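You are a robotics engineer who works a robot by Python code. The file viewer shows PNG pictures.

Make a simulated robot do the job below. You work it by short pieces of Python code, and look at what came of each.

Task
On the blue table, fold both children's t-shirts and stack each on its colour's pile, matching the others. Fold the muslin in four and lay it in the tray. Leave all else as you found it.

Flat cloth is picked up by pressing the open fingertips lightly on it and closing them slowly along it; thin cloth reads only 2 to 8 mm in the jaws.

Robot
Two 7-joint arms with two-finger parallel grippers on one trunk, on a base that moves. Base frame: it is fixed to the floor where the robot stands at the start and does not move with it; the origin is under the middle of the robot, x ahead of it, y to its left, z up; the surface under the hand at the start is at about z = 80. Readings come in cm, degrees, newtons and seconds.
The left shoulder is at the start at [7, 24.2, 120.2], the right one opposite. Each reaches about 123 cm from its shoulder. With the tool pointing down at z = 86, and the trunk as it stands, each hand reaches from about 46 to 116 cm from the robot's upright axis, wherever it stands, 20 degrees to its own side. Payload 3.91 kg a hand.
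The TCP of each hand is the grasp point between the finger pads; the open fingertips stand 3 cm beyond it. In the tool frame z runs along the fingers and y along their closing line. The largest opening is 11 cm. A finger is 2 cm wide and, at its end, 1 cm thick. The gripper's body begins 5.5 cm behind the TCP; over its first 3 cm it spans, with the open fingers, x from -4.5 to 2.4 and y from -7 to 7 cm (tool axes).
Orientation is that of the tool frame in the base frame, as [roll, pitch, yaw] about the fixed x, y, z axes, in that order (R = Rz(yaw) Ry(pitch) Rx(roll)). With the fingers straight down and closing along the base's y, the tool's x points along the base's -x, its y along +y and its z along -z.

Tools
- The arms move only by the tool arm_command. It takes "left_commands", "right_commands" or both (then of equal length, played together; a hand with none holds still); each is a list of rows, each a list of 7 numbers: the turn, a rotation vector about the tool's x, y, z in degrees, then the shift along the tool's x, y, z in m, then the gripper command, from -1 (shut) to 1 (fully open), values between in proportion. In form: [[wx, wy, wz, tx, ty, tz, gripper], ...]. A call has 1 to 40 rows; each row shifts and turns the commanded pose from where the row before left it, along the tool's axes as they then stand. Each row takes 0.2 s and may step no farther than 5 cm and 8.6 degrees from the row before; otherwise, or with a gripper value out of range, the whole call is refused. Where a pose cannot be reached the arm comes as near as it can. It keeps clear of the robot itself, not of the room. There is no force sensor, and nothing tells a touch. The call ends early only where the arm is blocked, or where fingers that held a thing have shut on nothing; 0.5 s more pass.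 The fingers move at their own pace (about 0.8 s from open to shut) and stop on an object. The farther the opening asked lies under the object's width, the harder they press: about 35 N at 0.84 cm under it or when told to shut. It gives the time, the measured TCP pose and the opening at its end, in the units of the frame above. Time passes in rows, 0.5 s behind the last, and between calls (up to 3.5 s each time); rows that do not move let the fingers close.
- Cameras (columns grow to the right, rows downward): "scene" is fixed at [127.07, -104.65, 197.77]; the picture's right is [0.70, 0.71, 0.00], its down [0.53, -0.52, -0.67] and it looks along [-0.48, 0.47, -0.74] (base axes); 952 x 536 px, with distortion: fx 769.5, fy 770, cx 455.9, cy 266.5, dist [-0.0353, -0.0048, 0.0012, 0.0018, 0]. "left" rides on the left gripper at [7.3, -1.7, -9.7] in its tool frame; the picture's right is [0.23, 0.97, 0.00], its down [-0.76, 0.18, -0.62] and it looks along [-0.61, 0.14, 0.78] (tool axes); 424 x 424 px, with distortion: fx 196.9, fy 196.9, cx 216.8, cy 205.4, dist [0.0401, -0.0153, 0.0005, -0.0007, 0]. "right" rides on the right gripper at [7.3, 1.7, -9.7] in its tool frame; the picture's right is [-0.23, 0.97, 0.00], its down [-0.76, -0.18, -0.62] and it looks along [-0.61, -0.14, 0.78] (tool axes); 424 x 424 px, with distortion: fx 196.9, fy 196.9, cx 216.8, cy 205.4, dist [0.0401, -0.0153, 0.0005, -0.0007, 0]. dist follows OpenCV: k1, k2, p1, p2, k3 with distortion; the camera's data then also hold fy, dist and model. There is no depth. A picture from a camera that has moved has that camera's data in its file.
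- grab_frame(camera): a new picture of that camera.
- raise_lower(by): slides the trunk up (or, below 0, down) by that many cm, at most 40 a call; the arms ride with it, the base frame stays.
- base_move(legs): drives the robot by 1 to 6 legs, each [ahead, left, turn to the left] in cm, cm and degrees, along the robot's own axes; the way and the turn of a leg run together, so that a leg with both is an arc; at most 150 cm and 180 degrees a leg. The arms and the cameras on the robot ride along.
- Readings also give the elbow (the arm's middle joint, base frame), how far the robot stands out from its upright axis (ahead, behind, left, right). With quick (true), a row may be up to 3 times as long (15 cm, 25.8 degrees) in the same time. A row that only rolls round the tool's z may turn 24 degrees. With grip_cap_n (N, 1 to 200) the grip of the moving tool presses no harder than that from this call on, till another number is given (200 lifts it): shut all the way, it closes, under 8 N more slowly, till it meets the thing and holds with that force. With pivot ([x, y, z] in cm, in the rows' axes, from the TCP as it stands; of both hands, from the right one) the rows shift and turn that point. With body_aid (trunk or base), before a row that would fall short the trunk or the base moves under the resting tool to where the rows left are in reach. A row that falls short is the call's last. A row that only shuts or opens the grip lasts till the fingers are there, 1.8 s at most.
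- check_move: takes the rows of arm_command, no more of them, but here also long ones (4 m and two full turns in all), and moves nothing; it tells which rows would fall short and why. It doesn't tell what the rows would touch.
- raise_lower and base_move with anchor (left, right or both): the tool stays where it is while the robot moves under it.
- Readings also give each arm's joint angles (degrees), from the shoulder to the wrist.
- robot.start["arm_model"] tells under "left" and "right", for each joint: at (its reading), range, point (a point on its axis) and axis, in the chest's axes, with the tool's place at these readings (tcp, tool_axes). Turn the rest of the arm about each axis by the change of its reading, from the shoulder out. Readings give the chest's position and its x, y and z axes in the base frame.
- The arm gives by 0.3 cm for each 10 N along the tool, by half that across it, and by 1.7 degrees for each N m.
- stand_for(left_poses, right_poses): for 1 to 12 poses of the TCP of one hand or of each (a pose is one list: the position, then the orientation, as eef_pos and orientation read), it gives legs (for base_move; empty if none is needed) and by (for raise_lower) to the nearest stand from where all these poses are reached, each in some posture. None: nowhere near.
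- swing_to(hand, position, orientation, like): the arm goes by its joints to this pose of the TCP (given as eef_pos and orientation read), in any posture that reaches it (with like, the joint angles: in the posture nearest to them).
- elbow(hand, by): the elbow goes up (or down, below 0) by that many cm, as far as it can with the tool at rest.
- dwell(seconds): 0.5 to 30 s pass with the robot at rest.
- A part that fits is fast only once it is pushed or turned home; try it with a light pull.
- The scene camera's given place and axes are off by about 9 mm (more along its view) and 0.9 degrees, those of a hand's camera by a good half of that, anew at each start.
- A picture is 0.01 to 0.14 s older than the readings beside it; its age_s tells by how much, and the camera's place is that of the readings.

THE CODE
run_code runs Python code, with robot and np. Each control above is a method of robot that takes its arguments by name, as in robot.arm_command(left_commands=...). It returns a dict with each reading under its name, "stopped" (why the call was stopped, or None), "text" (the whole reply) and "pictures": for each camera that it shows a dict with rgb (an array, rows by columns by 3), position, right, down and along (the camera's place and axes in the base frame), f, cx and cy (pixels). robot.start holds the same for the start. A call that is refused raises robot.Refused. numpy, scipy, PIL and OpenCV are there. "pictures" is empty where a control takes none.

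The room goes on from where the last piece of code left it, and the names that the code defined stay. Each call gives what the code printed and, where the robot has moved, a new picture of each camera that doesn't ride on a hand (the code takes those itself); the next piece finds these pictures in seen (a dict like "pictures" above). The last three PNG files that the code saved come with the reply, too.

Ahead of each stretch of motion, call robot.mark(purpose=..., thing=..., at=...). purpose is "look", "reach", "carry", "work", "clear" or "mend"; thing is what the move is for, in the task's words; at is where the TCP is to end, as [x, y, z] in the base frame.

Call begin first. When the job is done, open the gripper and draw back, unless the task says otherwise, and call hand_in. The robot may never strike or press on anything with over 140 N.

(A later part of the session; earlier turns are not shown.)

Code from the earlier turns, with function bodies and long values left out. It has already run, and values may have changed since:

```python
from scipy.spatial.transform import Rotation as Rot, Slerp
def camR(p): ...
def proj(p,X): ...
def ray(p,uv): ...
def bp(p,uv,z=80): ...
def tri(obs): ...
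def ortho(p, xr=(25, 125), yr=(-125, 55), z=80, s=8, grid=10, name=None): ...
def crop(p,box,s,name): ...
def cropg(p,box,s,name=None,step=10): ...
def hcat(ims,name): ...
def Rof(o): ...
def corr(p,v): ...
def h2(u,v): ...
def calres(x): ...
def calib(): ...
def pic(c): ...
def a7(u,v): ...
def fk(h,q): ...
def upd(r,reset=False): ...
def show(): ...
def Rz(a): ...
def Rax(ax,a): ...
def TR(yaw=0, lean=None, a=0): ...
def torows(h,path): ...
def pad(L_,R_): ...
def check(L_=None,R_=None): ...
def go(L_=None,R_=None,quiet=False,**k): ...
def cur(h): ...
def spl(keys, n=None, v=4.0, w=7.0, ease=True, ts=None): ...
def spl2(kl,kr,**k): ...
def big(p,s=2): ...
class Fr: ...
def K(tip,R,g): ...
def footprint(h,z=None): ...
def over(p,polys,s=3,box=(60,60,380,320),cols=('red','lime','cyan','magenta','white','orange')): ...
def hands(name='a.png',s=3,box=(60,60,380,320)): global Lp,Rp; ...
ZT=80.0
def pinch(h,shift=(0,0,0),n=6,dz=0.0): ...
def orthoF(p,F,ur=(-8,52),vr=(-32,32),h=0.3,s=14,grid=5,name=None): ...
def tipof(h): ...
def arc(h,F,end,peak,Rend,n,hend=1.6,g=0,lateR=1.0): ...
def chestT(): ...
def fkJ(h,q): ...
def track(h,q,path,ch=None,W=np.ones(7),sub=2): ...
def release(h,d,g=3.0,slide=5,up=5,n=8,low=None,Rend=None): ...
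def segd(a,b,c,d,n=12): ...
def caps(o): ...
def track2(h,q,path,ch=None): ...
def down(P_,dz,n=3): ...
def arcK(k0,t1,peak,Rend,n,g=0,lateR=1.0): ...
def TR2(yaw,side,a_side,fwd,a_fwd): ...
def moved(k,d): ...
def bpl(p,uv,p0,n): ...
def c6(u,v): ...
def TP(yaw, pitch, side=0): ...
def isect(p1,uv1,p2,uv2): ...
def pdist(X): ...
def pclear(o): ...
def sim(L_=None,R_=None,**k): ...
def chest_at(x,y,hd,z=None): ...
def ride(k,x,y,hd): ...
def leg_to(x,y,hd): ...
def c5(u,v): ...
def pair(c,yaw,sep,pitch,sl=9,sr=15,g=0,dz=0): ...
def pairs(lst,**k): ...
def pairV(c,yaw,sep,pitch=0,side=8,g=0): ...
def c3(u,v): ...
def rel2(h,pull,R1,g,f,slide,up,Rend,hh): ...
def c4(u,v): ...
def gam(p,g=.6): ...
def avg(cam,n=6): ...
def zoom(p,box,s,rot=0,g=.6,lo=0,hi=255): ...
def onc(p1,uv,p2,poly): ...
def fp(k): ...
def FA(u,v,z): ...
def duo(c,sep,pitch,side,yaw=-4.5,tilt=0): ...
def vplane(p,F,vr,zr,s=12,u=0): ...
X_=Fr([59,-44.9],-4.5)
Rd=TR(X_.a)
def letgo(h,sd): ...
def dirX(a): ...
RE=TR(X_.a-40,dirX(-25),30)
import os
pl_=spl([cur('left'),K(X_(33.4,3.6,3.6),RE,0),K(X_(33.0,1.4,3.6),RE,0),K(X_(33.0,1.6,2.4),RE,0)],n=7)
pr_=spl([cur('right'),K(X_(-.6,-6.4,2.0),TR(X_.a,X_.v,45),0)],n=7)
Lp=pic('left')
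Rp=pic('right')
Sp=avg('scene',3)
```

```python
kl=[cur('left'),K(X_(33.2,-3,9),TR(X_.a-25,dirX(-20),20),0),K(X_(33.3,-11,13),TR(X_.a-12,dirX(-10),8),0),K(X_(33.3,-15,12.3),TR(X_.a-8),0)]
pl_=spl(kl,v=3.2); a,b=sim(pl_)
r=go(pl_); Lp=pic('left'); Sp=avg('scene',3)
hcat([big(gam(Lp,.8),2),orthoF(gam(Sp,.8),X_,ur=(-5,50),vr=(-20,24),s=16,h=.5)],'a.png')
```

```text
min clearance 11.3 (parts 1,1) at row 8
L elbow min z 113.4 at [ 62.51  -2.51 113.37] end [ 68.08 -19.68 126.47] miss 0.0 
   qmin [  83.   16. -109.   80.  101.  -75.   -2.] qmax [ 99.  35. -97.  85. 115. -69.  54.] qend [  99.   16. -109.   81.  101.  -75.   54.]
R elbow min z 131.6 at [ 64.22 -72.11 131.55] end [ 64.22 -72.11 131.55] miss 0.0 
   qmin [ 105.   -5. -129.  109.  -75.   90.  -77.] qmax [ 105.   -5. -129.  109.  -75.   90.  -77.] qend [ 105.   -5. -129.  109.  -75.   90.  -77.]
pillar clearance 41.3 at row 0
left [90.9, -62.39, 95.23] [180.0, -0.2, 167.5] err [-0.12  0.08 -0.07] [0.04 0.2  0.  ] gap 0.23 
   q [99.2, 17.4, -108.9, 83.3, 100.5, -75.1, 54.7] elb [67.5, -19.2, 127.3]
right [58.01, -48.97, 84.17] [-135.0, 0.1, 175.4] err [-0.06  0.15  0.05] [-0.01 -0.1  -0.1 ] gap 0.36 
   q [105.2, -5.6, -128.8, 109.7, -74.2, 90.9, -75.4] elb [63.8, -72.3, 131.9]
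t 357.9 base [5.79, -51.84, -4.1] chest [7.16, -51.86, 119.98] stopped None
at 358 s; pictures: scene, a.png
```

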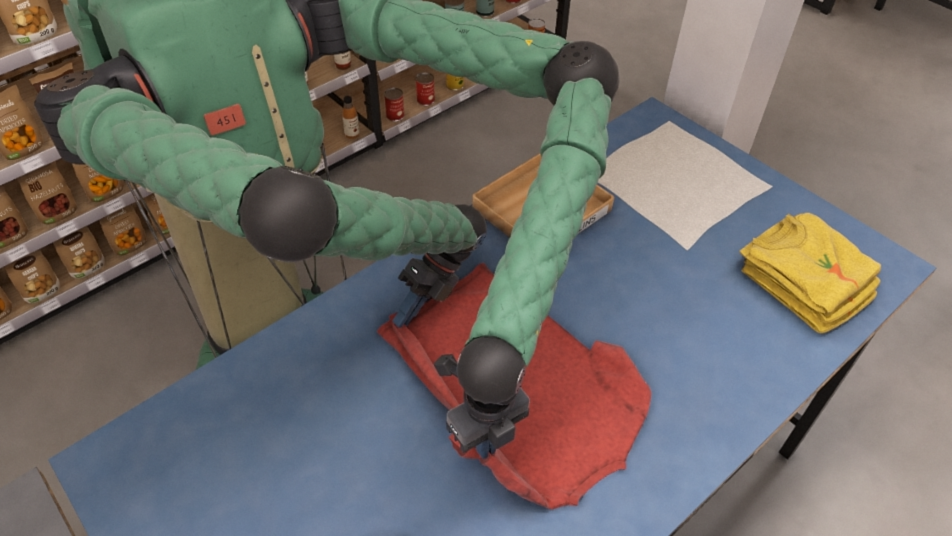

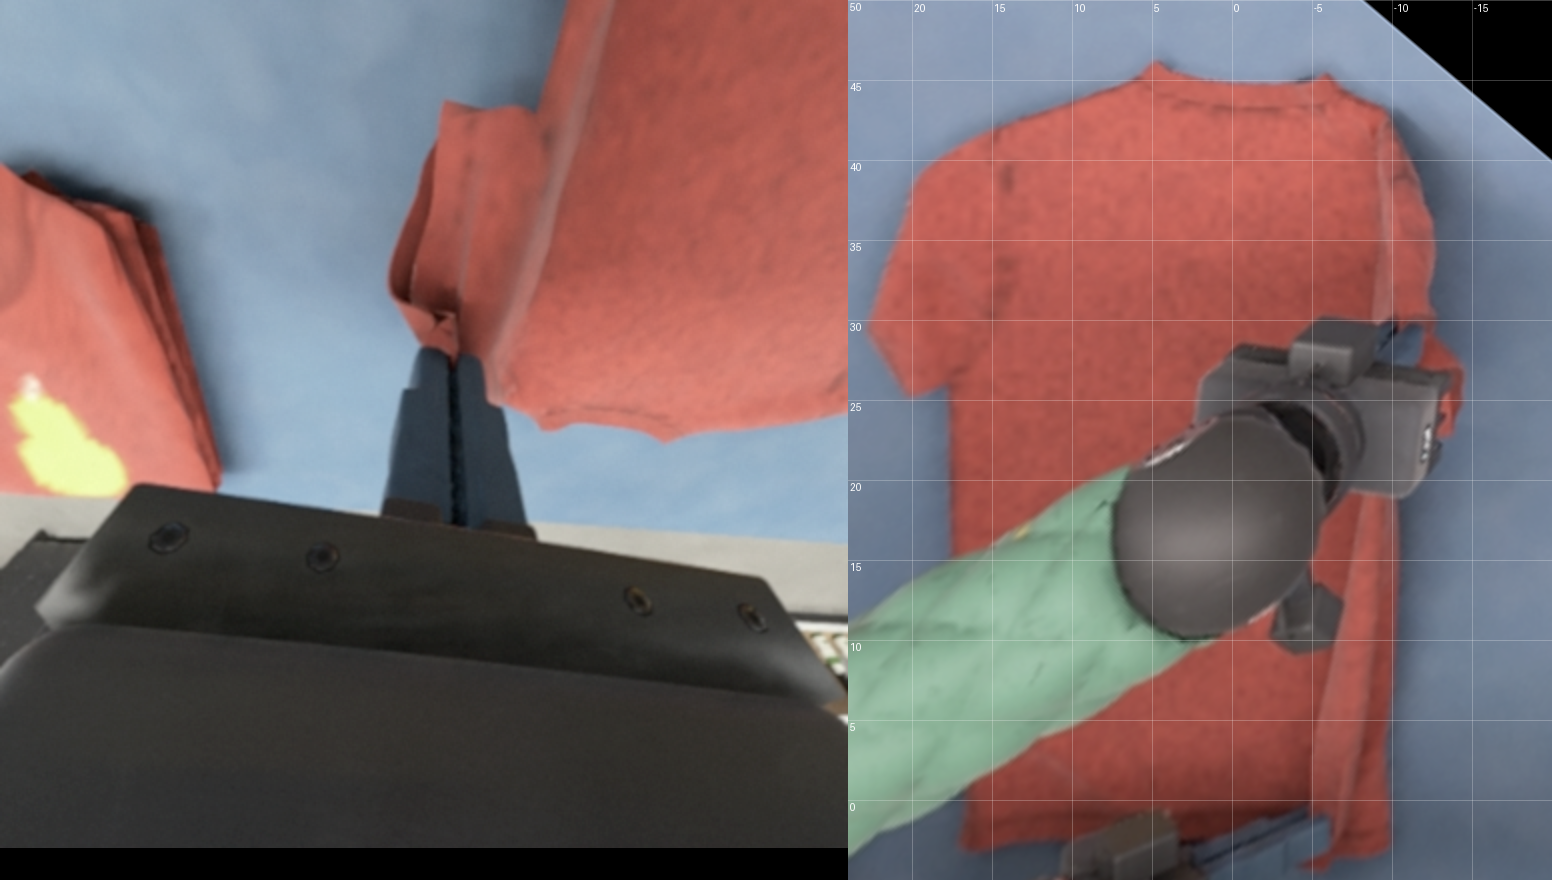

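```python
kl=[cur('left'),K(X_(33.4,-9,12.3),TR(X_.a-14,dirX(-10),12),0),K(X_(33.5,-2.5,8.3),TR(X_.a-26,dirX(-20),24),0),K(X_(33.6,1.7,2.4),TR(X_.a-36,dirX(-25),32),0)]
pl_=spl(kl,v=2.8); a,b=sim(pl_)
robot.mark(purpose='work',thing='red t-shirt (fold the right side in)',at=list(pl_[-1][0]))
r=go(pl_); Lp=pic('left'); Sp=avg('scene',3)
hcat([orthoF(gam(p,.8),X_,ur=(-5,50),vr=(-14,24),s=16,h=.8) for p in (Sp,Lp)],'a.png')
```

```text
min clearance 11.8 (parts 1,1) at row 0
L elbow min z 112.1 at [ 62.34  -2.76 112.14] end [ 62.34  -2.76 112.14] miss 0.0 
   qmin [  81.   17. -109.   77.  101.  -75.   -3.] qmax [ 98.  35. -96.  85. 118. -69.  53.] qend [ 81.  35. -96.  77. 118. -70.  -3.]
R elbow min z 131.4 at [ 64.22 -72.23 131.43] end [ 64.22 -72.23 131.43] miss 0.0 
   qmin [ 105.   -5. -129.  109.  -75.   91.  -77.] qmax [ 105.   -5. -129.  109.  -75.   91.  -77.] qend [ 105.   -5. -129.  109.  -75.   91.  -77.]
pillar clearance 41.6 at row 10
left [93.27, -44.35, 84.93] [-148.7, 5.8, 141.3] err [-0.14  0.11 -0.01] [ 0.18 -0.14  0.18] gap 0.23 
   q [82.0, 36.7, -96.3, 79.6, 117.1, -69.7, -1.6] elb [61.6, -2.2, 112.9]
right [58.01, -48.92, 84.17] [-135.0, 0.1, 175.4] err [-0.06  0.2   0.05] [-0.01 -0.1  -0.1 ] gap 0.36 
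   q [105.6, -5.3, -128.6, 110.0, -74.1, 90.9, -75.5] elb [63.7, -72.5, 131.8]
t 361.0 base [5.79, -51.84, -4.0] chest [7.13, -51.64, 119.58] stopped None
at 363 s; pictures: scene, a.png
```

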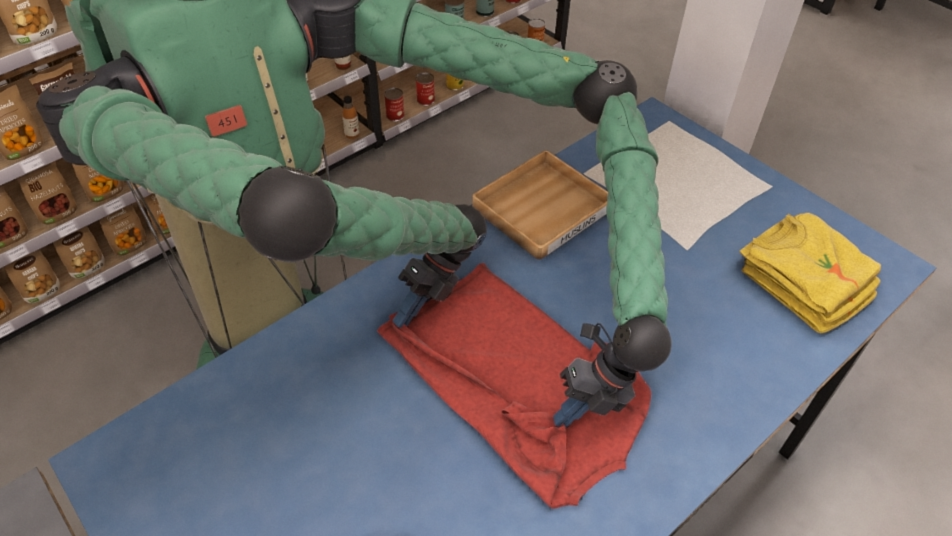

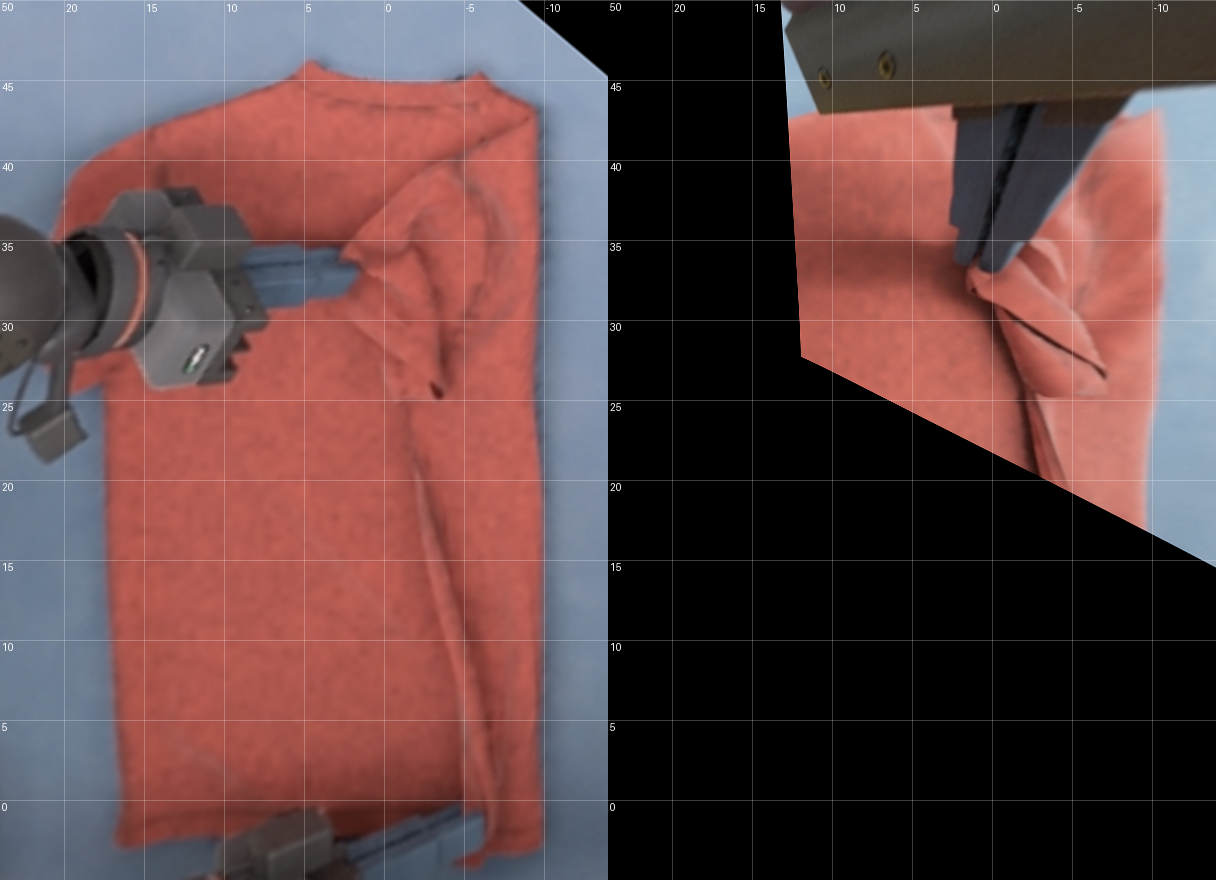

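```python
pl_=release('left',dirX(-20),g=2.6,low=2.0,slide=4,Rend=TR(X_.a-25,X_.v,18),n=6); pr_=release('right',X_.v,g=2.6,low=1.7,slide=5,Rend=TR(X_.a,X_.v,24),n=6)
ya=X_.a+17; RS=TR(ya,Rz(ya)[:,1]*1,2)
RS=TR(X_.a-17)
kl=[pl_[-1],K(X_(28,17,10),TR(X_.a-12,X_.v,10),3.2),K(X_(12,21,9),TR(X_.a,X_.v,5),3.6),K(X_(-.6,15,3.5),Rd,3.6)]
kr=[pr_[-1],K(X_(8,-2,10),TR(X_.a,X_.v,8),3),K(X_(26,3,9),TR(X_.a-8),3.4),K(X_(34.3,19,4.5),RS,3.8)]
l2,r2=spl2(kl,kr); pl_+=l2; pr_+=r2
a,b=sim(pl_,pr_); check(pl_,pr_)
al=arcK(K(X_(-.6,13.4,0),Rd,0),X_(-.6,5.5,2),2.6,TR(X_.a,-X_.v,45),12); ar=arcK(K(X_(34,17.5,0),RS,0),X_(34,2,3),6,TR(X_.a+15,-X_.v,38),12)
_=sim(al,ar,ql=a[-1][0],qr=b[-1][0])
```

```text
min clearance 3.7 (parts 3,3) at row 15
L elbow min z 111.9 at [ 62.4   -2.67 111.87] end [ 46.89  16.2  120.29] miss 0.0 
   qmin [  81.   35. -116.   76.   77.  -74.   -5.] qmax [ 99.  65. -96. 135. 118. -66.  74.] qend [  95.   61. -116.  135.   77.  -74.   74.]
R elbow min z 119.9 at [ 64.7  -66.42 119.92] end [ 64.7  -66.42 119.92] miss 0.0 
   qmin [  92.  -11. -129.   52.  -82.   69. -103.] qmax [ 108.   14. -112.  114.  -73.   92.  -77.] qend [  92.  -11. -112.   52.  -74.   73. -103.]
pillar clearance 22.5 at row 19
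left 24 rows; max step 0.039 5.4
right 24 rows; max step 0.041 6.0
every row is in reach
min clearance 16.6 (parts 1,1) at row 0
L elbow min z 119.0 at [ 49.68  14.02 119.02] end [ 67.12 -14.91 126.14] miss 0.0 
   qmin [  93.   21. -129.  124.   73. -100.   78.] qmax [ 100.   58. -117.  134.   87.  -73.  102.] qend [ 100.   21. -129.  124.   87. -100.  102.]
R elbow min z 111.2 at [ 60.66 -96.58 111.19] end [ 60.66 -96.58 111.19] miss 0.0 
   qmin [  81.   -9. -113.   55.  -77.   47. -148.] qmax [  93.   22.  -97.   81.  -71.   70. -103.] qend [  81.   22.  -97.   80.  -71.   47. -148.]
pillar clearance 25.9 at row 0
at 363 s; pictures: scene
```

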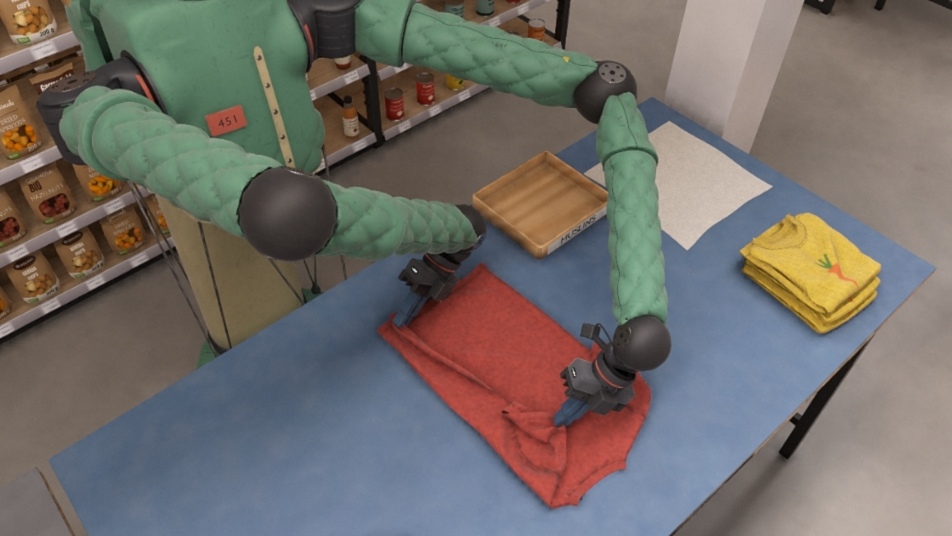

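```python
pl_=pl_[:9]; pr_=pr_[:9]
kl=[pl_[-1],K(X_(28,18.5,10),TR(X_.a-12,X_.v,12),3.2),K(X_(12,22,9),TR(X_.a,X_.v,7),3.6),K(X_(-.6,15,3.5),Rd,3.6)]
kr=[pr_[-1],K(X_(8,-3,10),TR(X_.a,X_.v,4),3),K(X_(26,1,9),TR(X_.a-8),3.4),K(X_(34.3,19,4.5),RS,3.8)]
l2,r2=spl2(kl,kr); pl_+=l2; pr_+=r2
a,b=sim(pl_,pr_)
robot.mark(purpose='reach',thing='red t-shirt (left hem corner and left sleeve)',at=list(pl_[-1][0]))
r=go(pl_,pr_); Lp=avg('left',2);Rp=avg('right',2);Sp=pic('scene')
hcat([over(gam(Lp,.8),footprint('left',80.5)+footprint('left'),3,(60,20,380,300)),over(Rp,footprint('right',80.5)+footprint('right'),3,(60,20,380,300))],'a.png')
hcat([orthoF(gam(Lp,.8),X_,ur=(-8,18),vr=(2,22),s=28,h=.5,grid=2),orthoF(Rp,X_,ur=(20,46),vr=(8,28),s=28,h=.8,grid=2),orthoF(gam(Sp,.8),X_,ur=(-5,50),vr=(-14,26),s=14,h=.8)],'b.png')
```

```text
min clearance 7.3 (parts 3,3) at row 16
L elbow min z 111.9 at [ 62.4   -2.67 111.87] end [ 46.82  16.27 120.03] miss 0.0 
   qmin [  81.   35. -115.   76.   76.  -74.   -5.] qmax [ 99.  66. -96. 135. 118. -66.  74.] qend [  95.   62. -115.  135.   76.  -74.   74.]
R elbow min z 120.0 at [ 64.69 -66.4  119.96] end [ 64.69 -66.4  119.96] miss 0.0 
   qmin [  92.  -11. -129.   52.  -83.   68. -103.] qmax [ 108.   17. -112.  115.  -73.   92.  -77.] qend [  92.  -11. -112.   52.  -74.   73. -103.]
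pillar clearance 22.0 at row 20
left [59.4, -29.8, 86.51] [-179.8, 0.0, 175.5] err [-0.18  0.1   0.01] [-0.2   0.02 -0.  ] gap 3.63 
   q [94.3, 62.6, -114.6, 136.1, 75.5, -74.2, 74.8] elb [45.7, 16.1, 120.6]
right [94.63, -28.48, 87.61] [-179.9, -0.3, 158.5] err [-0.05  0.17  0.11] [0.02 0.32 0.  ] gap 3.76 
   q [92.1, -10.2, -111.5, 53.7, -75.0, 73.4, -101.3] elb [64.5, -67.5, 120.7]
t 368.3 base [5.79, -51.84, -4.0] chest [7.05, -51.44, 119.99] stopped None
at 368 s; pictures: scene, a.png, b.png
```

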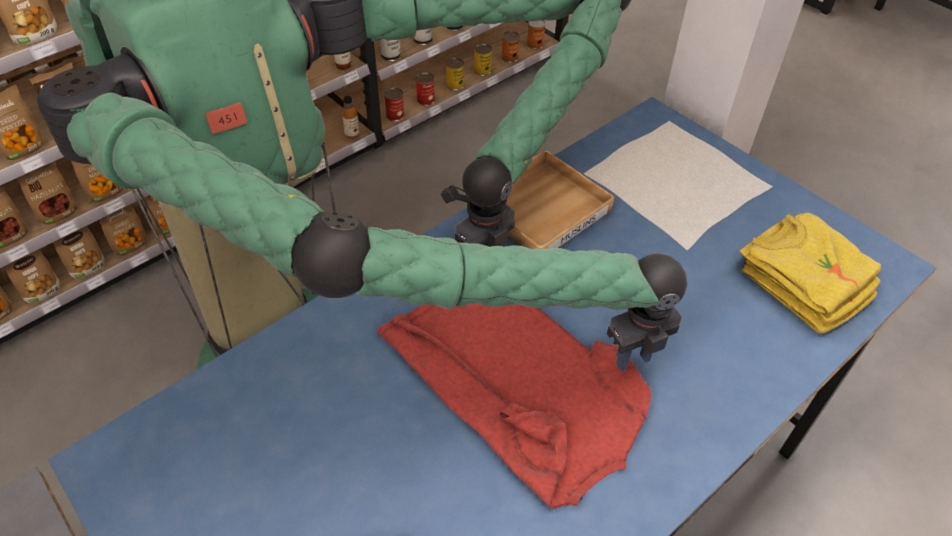

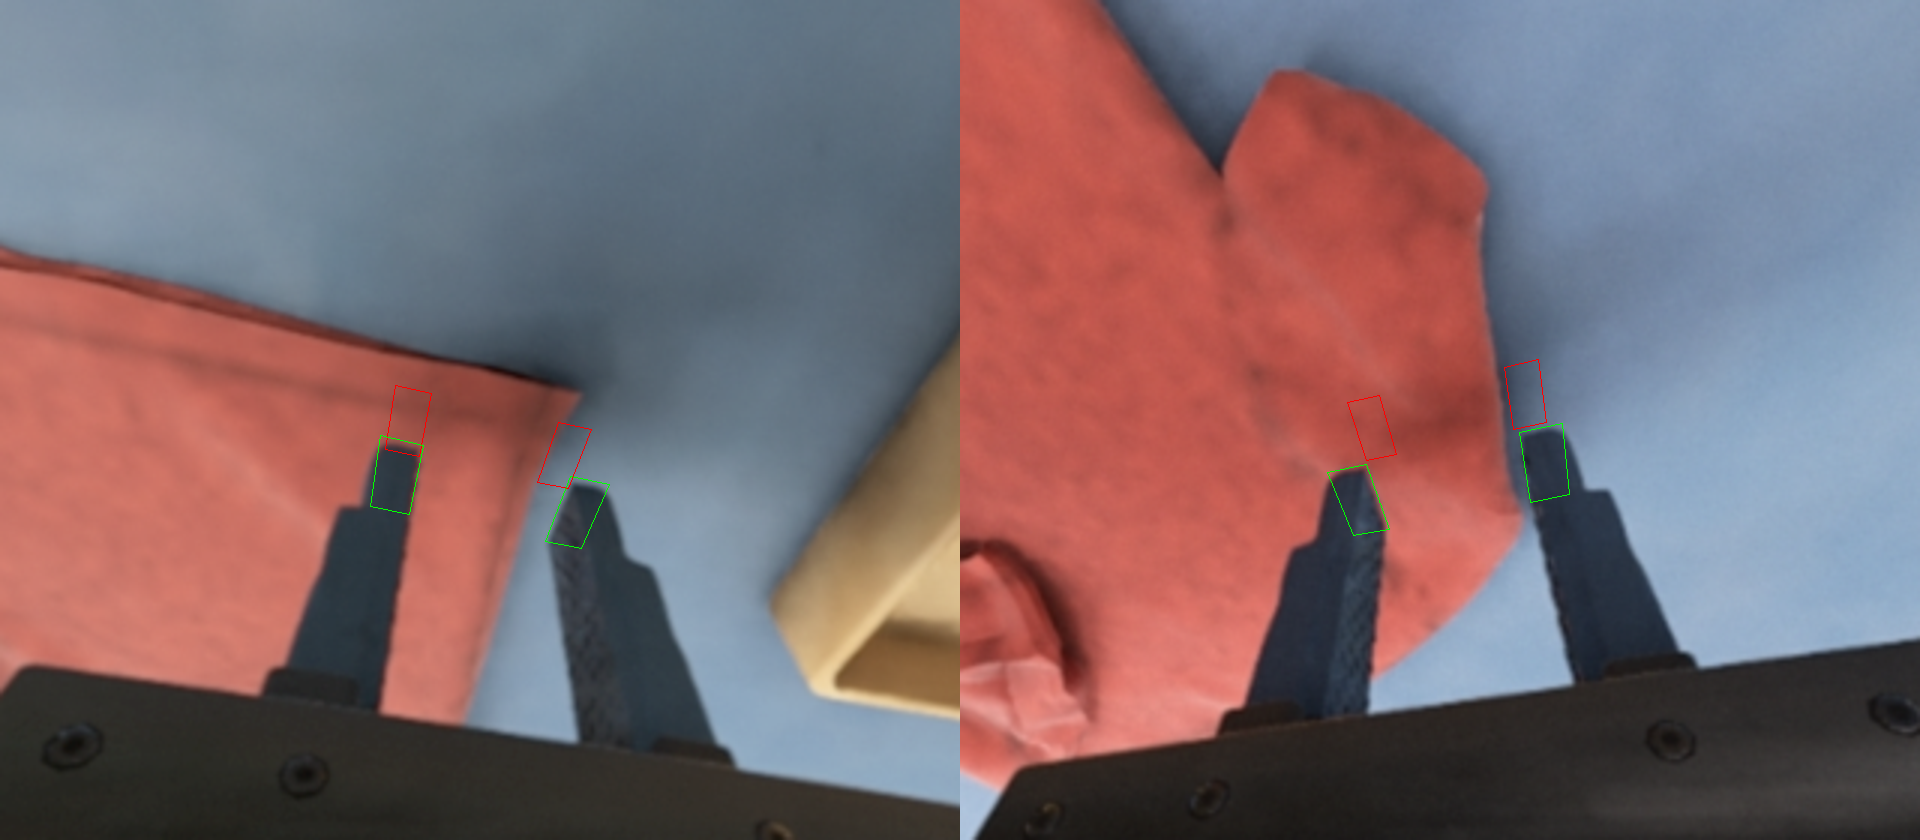

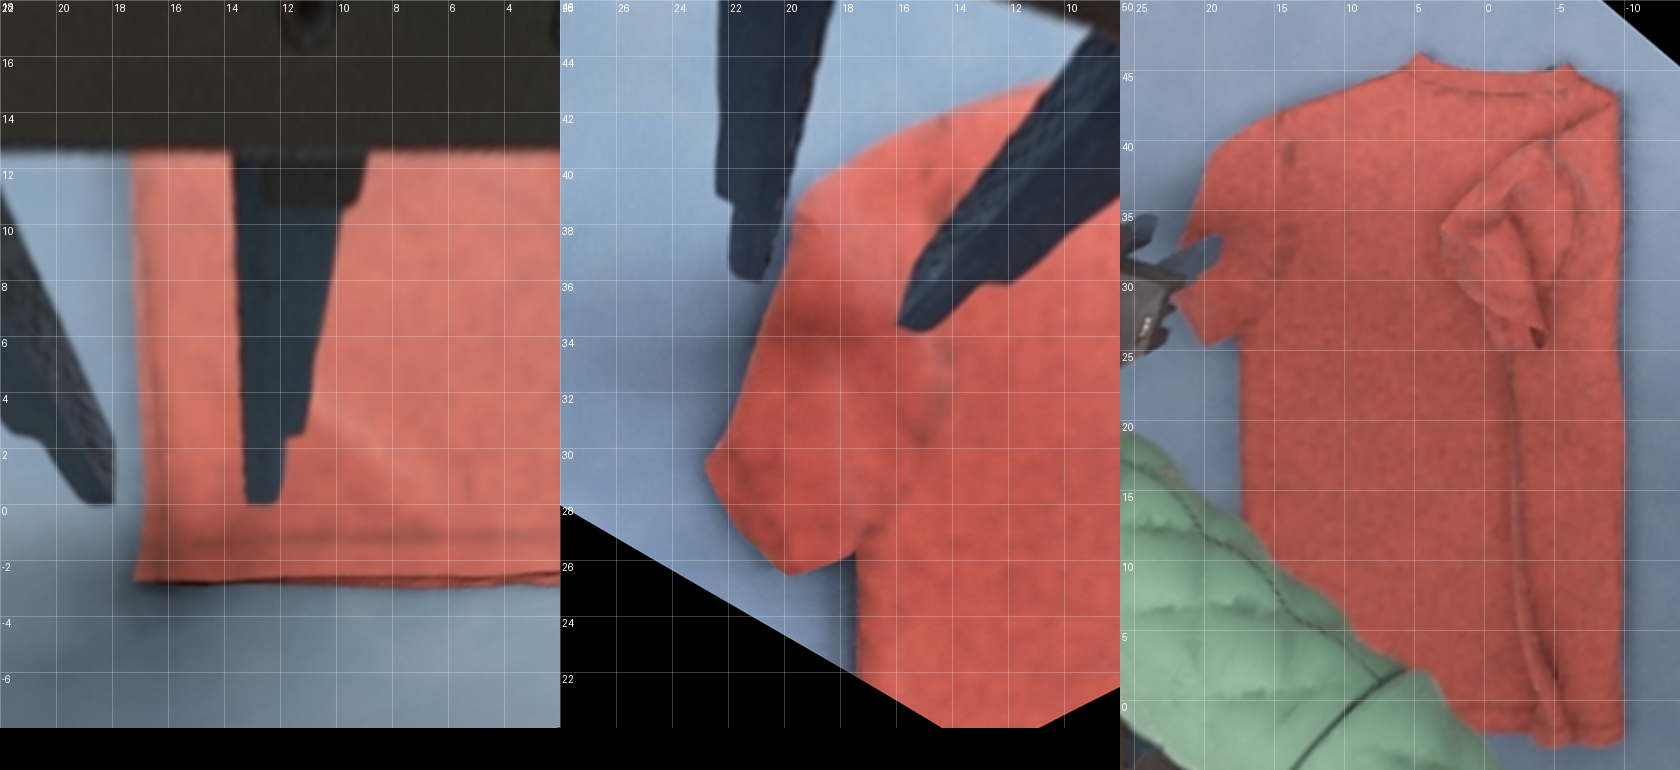

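```python
vs_=Rz(X_.a-17)[:,1]
pl_,pr_=spl2([cur('left'),K(X_(-.6,14.8,1.6),Rd,3.6),K(X_(-.6,14.8,-.1),Rd,3.6)],[cur('right'),K(X_(33.1,19.3,2.4),RS,3.8),K(X_(33,19.3,.05),RS,3.8)],v=1.2)
r=go(pl_,pr_)
r=go(pinch('left',-1.6*X_.v,n=5),pinch('right',-1.65*vs_,n=5)); hands()
print(X_.inv(tipof('left')),X_.inv(tipof('right')))
```

```text
left [59.46, -29.95, 83.2] [-179.6, 0.0, 175.5] err [-0.1   0.15  0.3 ] [-0.4   0.03 -0.  ] gap 3.63 
   q [90.9, 61.7, -115.4, 134.4, 72.1, -72.2, 75.1] elb [46.4, 15.6, 119.0]
right [93.39, -28.14, 83.38] [-179.9, -0.1, 158.5] err [-0.02  0.11  0.33] [-0.06  0.13  0.  ] gap 3.74 
   q [89.6, -10.6, -112.8, 53.9, -76.7, 71.2, -100.2] elb [64.4, -67.1, 118.3]
t 370.0 base [5.8, -51.84, -4.0] chest [6.9, -51.46, 120.02] stopped None
left [59.4, -31.52, 83.22] [179.9, -0.1, 175.5] err [-0.04  0.17  0.32] [ 0.11  0.09 -0.  ] gap 0.47 
   q [91.0, 59.3, -115.6, 134.2, 72.0, -72.4, 77.4] elb [48.2, 14.2, 119.2]
right [92.8, -29.54, 83.37] [180.0, -0.2, 158.5] err [-0.01  0.24  0.32] [0.07 0.19 0.  ] gap 0.42 
   q [90.1, -8.7, -113.0, 57.1, -77.1, 70.5, -99.0] elb [64.7, -69.0, 118.9]
t 371.5 base [5.79, -51.84, -4.0] chest [6.9, -51.46, 120.18] stopped None
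[-0.6 13.2] [32.52 17.72]
at 372 s; pictures: scene, a.png
```

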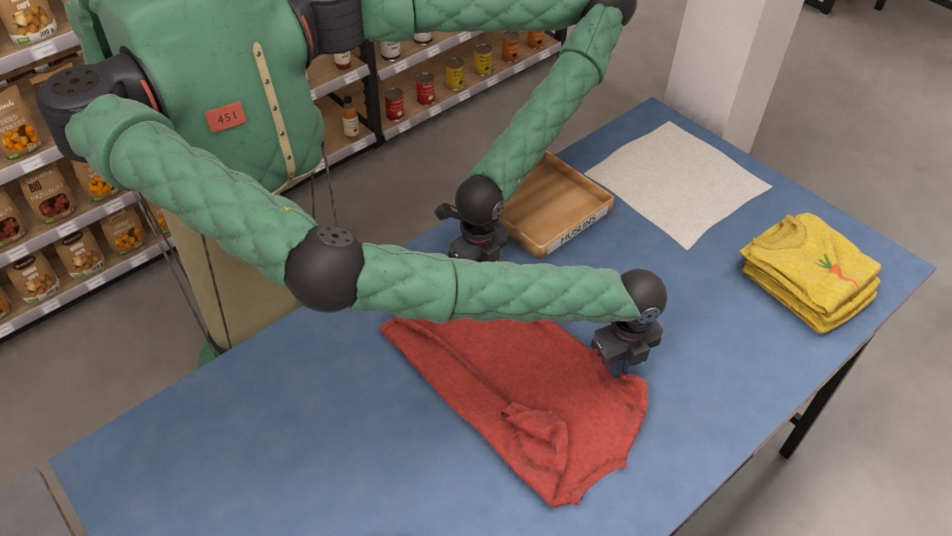

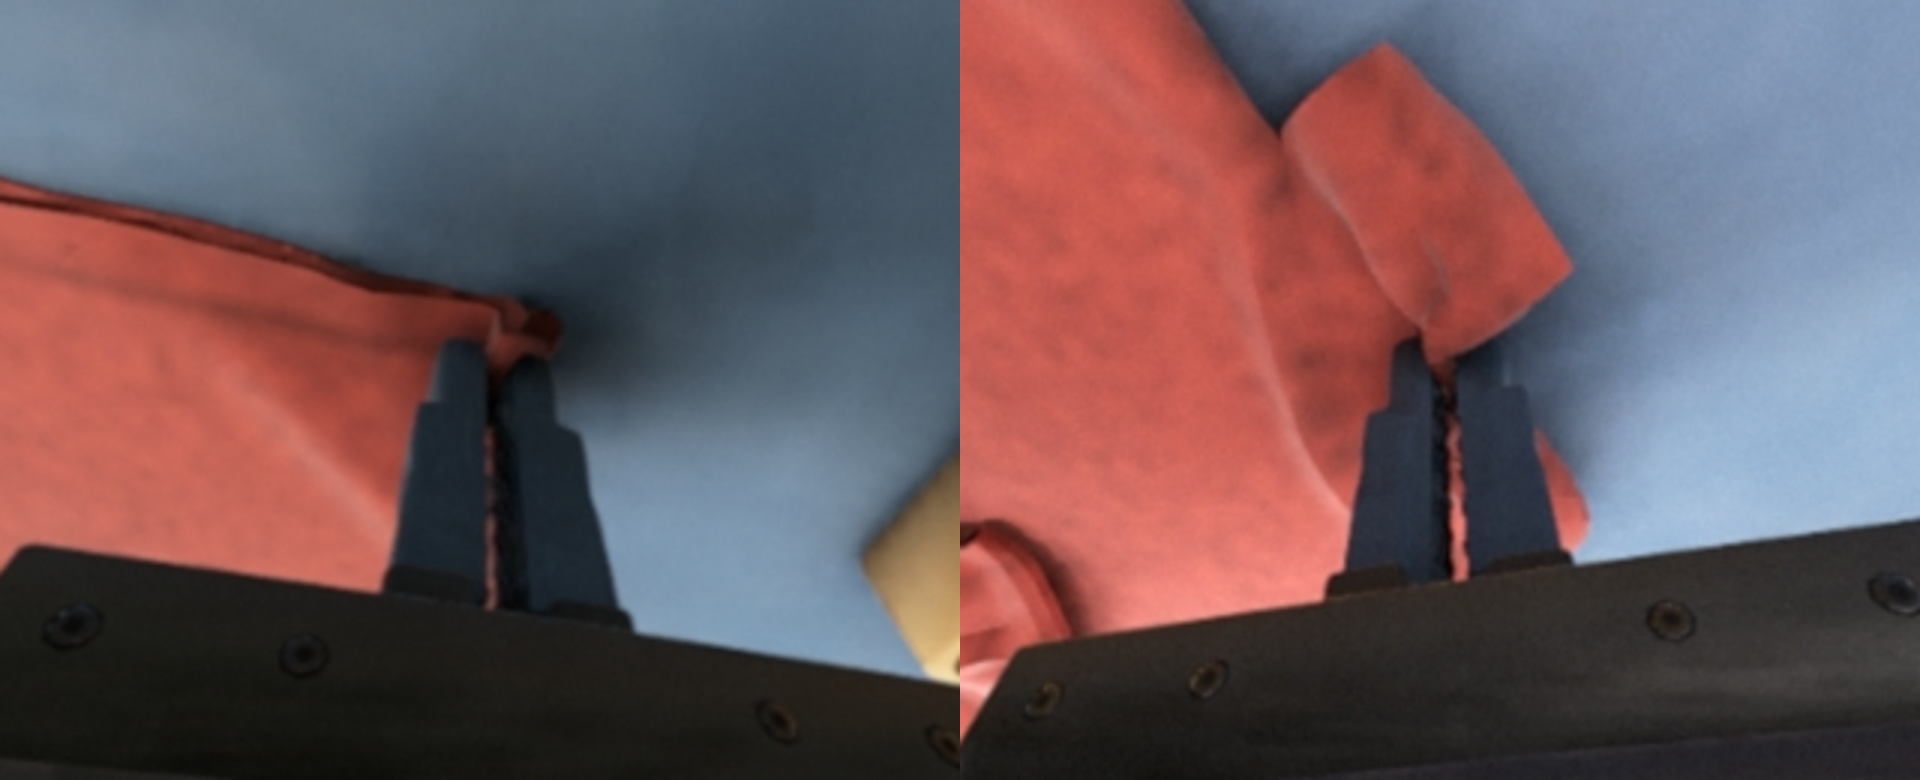

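```python
pl_=arcK(cur('left'),X_(-.6,6.3,2.0),2.5,TR(X_.a,-X_.v,45),14); pr_=arcK(cur('right'),X_(32.8,3.8,3.2),5.5,TR(X_.a+8,-X_.v,38),14)
a,b=sim(pl_,pr_)
robot.mark(purpose='work',thing='red t-shirt (fold the left side in)',at=list(pr_[-1][0]))
r=go(pl_,pr_); hands(box=(0,0,424,320),s=2)
Sp=avg('scene',3); hcat([orthoF(gam(p,.8),X_,ur=(-6,50),vr=(-15,20),s=16,h=.8) for p in (Sp,Lp,Rp)],'b.png')
```

```text
min clearance 15.8 (parts 1,1) at row 0
L elbow min z 118.6 at [ 49.63  14.03 118.57] end [ 66.79 -14.08 126.23] miss 0.0 
   qmin [  91.   21. -129.  124.   72. -100.   78.] qmax [ 100.   57. -116.  133.   86.  -73.  101.] qend [ 100.   21. -129.  124.   86. -100.  101.]
R elbow min z 111.5 at [ 60.72 -95.56 111.49] end [ 60.72 -95.56 111.49] miss 0.0 
   qmin [  80.   -8. -113.   57.  -78.   46. -140.] qmax [  92.   21.  -97.   81.  -72.   69. -101.] qend [  80.   21.  -97.   80.  -72.   46. -140.]
pillar clearance 25.9 at row 0
left [58.63, -40.64, 84.13] [134.9, 0.0, 175.5] err [-0.1   0.05  0.01] [ 0.1  -0.01 -0.  ] gap 0.3 
   q [96.0, 25.2, -124.6, 126.2, 83.4, -105.5, 102.1] elb [66.1, -11.7, 123.1]
right [91.77, -45.35, 85.68] [142.2, 4.8, -178.1] err [-0.08  0.18  0.12] [0.07 0.12 0.09] gap 0.4 
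   q [82.2, 21.2, -98.4, 82.4, -72.9, 45.3, -137.1] elb [60.9, -96.4, 112.4]
t 375.4 base [5.79, -51.84, -4.0] chest [7.13, -51.98, 119.89] stopped None
at 379 s; pictures: scene, a.png, b.png
```

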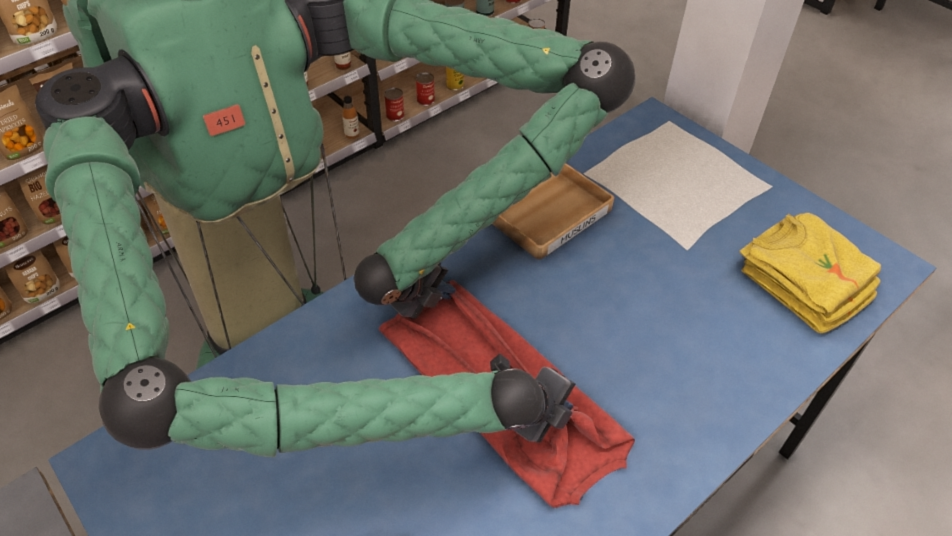

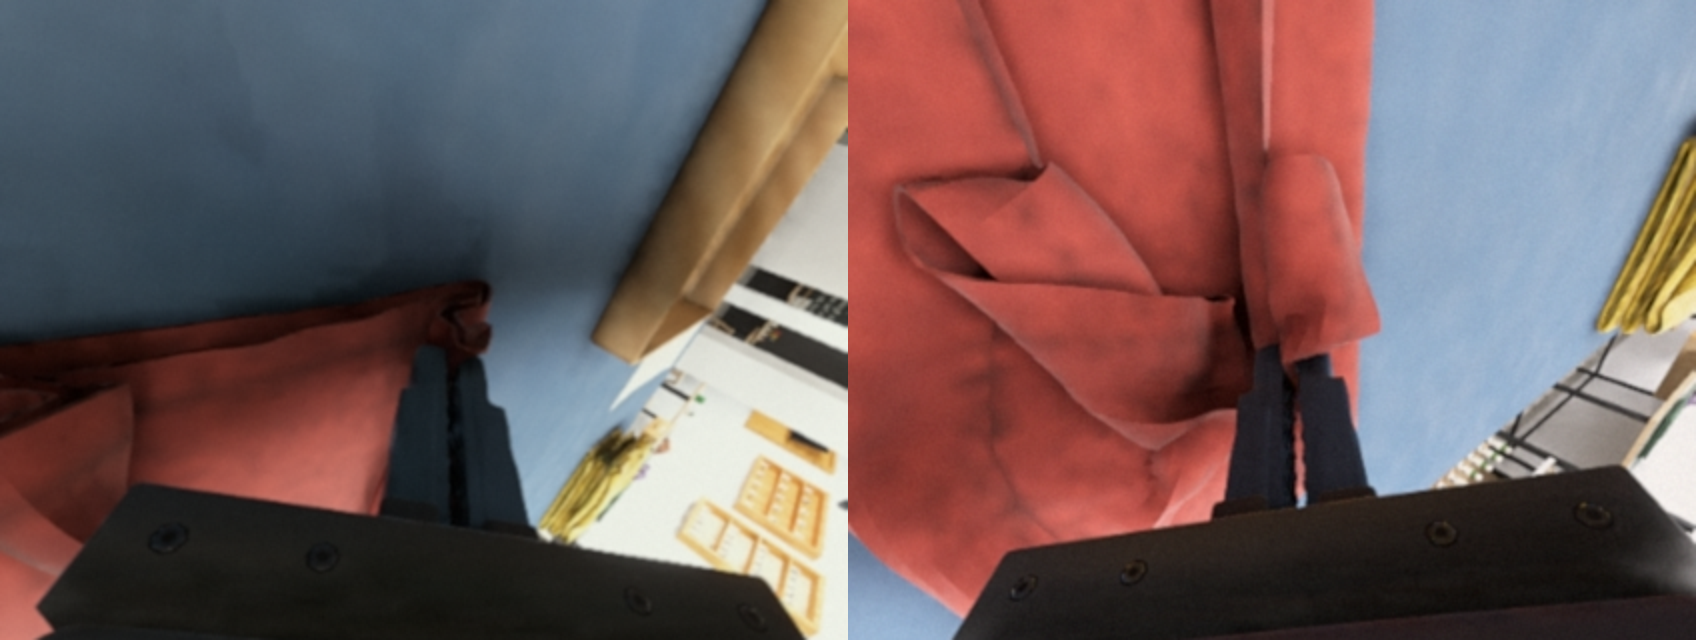

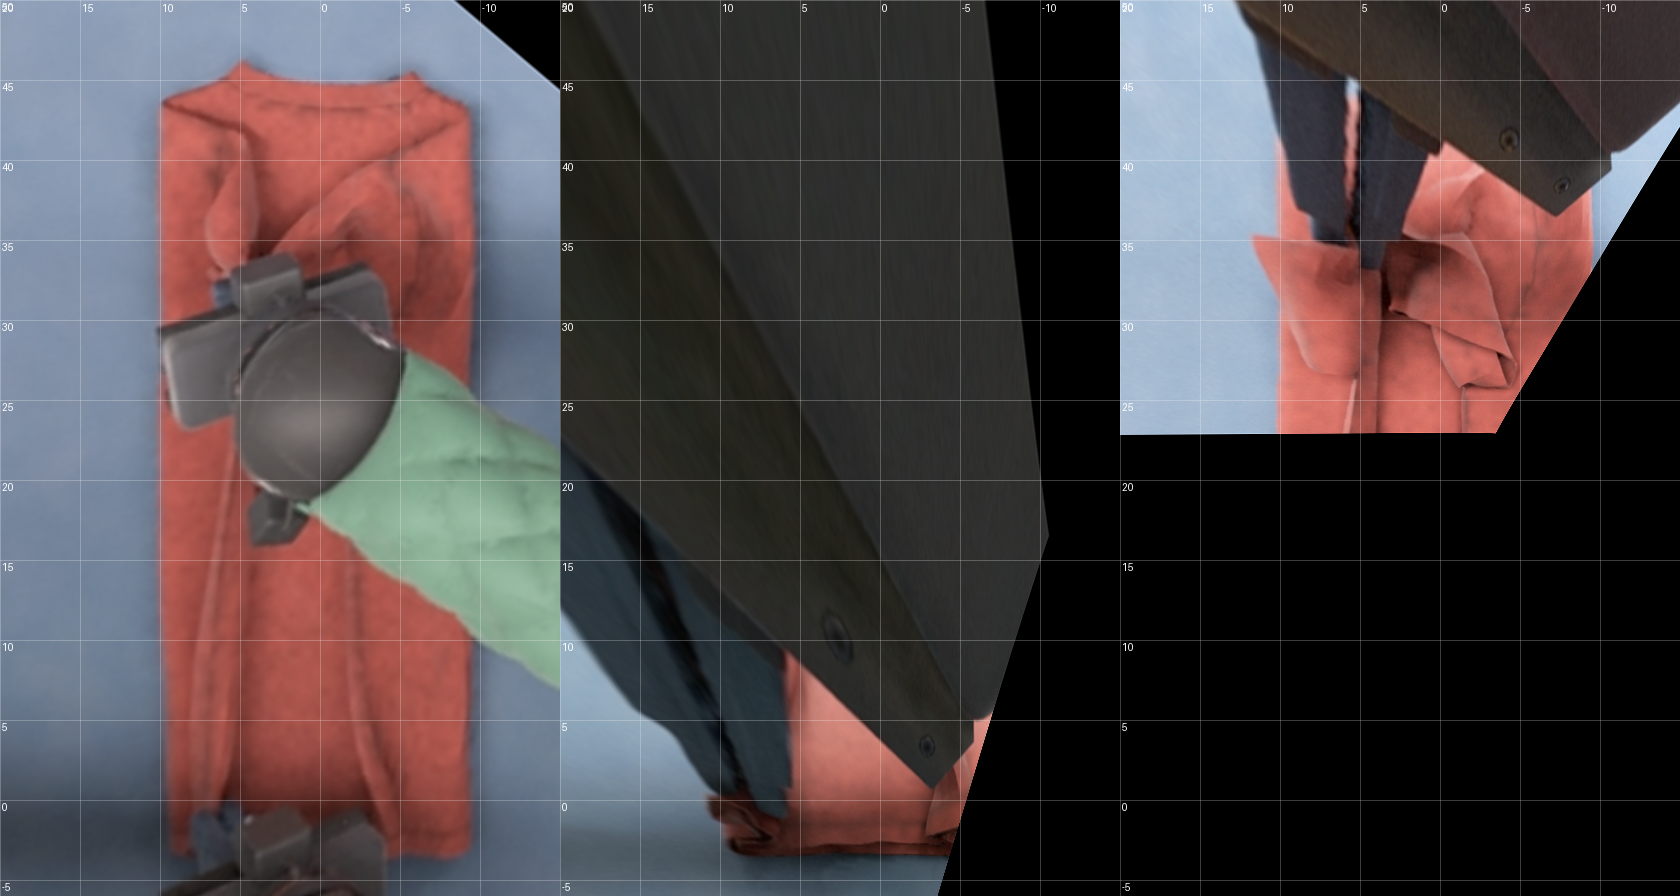

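```python
def wipe(h,d,yaw,g,h0,h1,slide,pull=0,lean1=12,up=5):
    p,R,_=cur(h); t=tipof(h); t=np.r_[t[:2],ZT+h0]+d*pull; yv=R[:,1]*np.sign(R[2,1]); t1=t+yv*(g-.4)/2*.7
    out=[K(t,R,0),K((t+t1)/2,R,g*.6),K(t1,R,g),K(t1,R,g)]
    R1=TR(yaw,d,lean1); t2=np.r_[t[:2],ZT+h1]+d*slide*.55; t3=t2+d*slide*.45
    return out+spl([out[-1],K(t2,Slerp([0,1],Rot.from_matrix([R,R1]))(.7).as_matrix(),g),K(t3,R1,g),K(t3+d*1.5+[0,0,up],R1,g)],n=9)
pl_=wipe('left',-X_.v,X_.a,2.4,1.7,2.0,6,pull=.3,lean1=16); pr_=wipe('right',-X_.v,X_.a+4,2.6,3.0,3.6,5.5,pull=.7,lean1=14)
a,b=sim(pl_,pr_); check(pl_,pr_)
robot.mark(purpose='clear',thing='red t-shirt (let go of the left side)',at=list(pr_[-1][0]))
r=go(pl_,pr_); hands(box=(0,0,424,320),s=2)
Sp=avg('scene',3); hcat([orthoF(gam(p,.8),X_,ur=(-6,50),vr=(-15,20),s=16,h=.8) for p in (Sp,Lp,Rp)],'b.png')
```

```text
min clearance 16.8 (parts 1,4) at row 2
L elbow min z 124.6 at [ 64.41  -6.46 124.63] end [ 64.13  -6.62 127.36] miss 0.0 
   qmin [  98.   21. -129.  124.   81. -100.   97.] qmax [ 101.   31. -117.  130.   86.  -82.  101.] qend [ 101.   31. -117.  130.   86.  -84.   97.]
R elbow min z 111.6 at [ 60.91 -96.37 111.57] end [ 61.95 -95.32 122.97] miss 0.0 
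   qmin [  81.   18. -109.   81.  -78.   46. -139.] qmax [  95.   22.  -98.   83.  -72.   62. -125.] qend [  95.   20. -108.   83.  -76.   62. -125.]
pillar clearance 45.1 at row 10
left 13 rows; max step 0.03 5.2
right 13 rows; max step 0.028 4.5
every row is in reach
left [58.14, -47.09, 89.88] [164.0, -0.2, 175.5] err [-0.08  0.08 -0.  ] [ 0.02  0.2  -0.  ] gap 2.41 
   q [96.7, 33.0, -111.9, 131.4, 83.9, -88.6, 97.9] elb [63.4, -5.2, 124.2]
right [91.2, -52.01, 91.57] [165.9, 1.0, 179.4] err [-0.14  0.07  0.06] [ 0.13 -0.03  0.02] gap 2.6 
   q [95.2, 20.6, -107.5, 85.2, -77.2, 62.1, -123.1] elb [61.5, -96.1, 123.6]
t 387.3 base [5.79, -51.84, -4.0] chest [7.1, -51.93, 119.93] stopped None
at 387 s; pictures: scene, a.png, b.png
```

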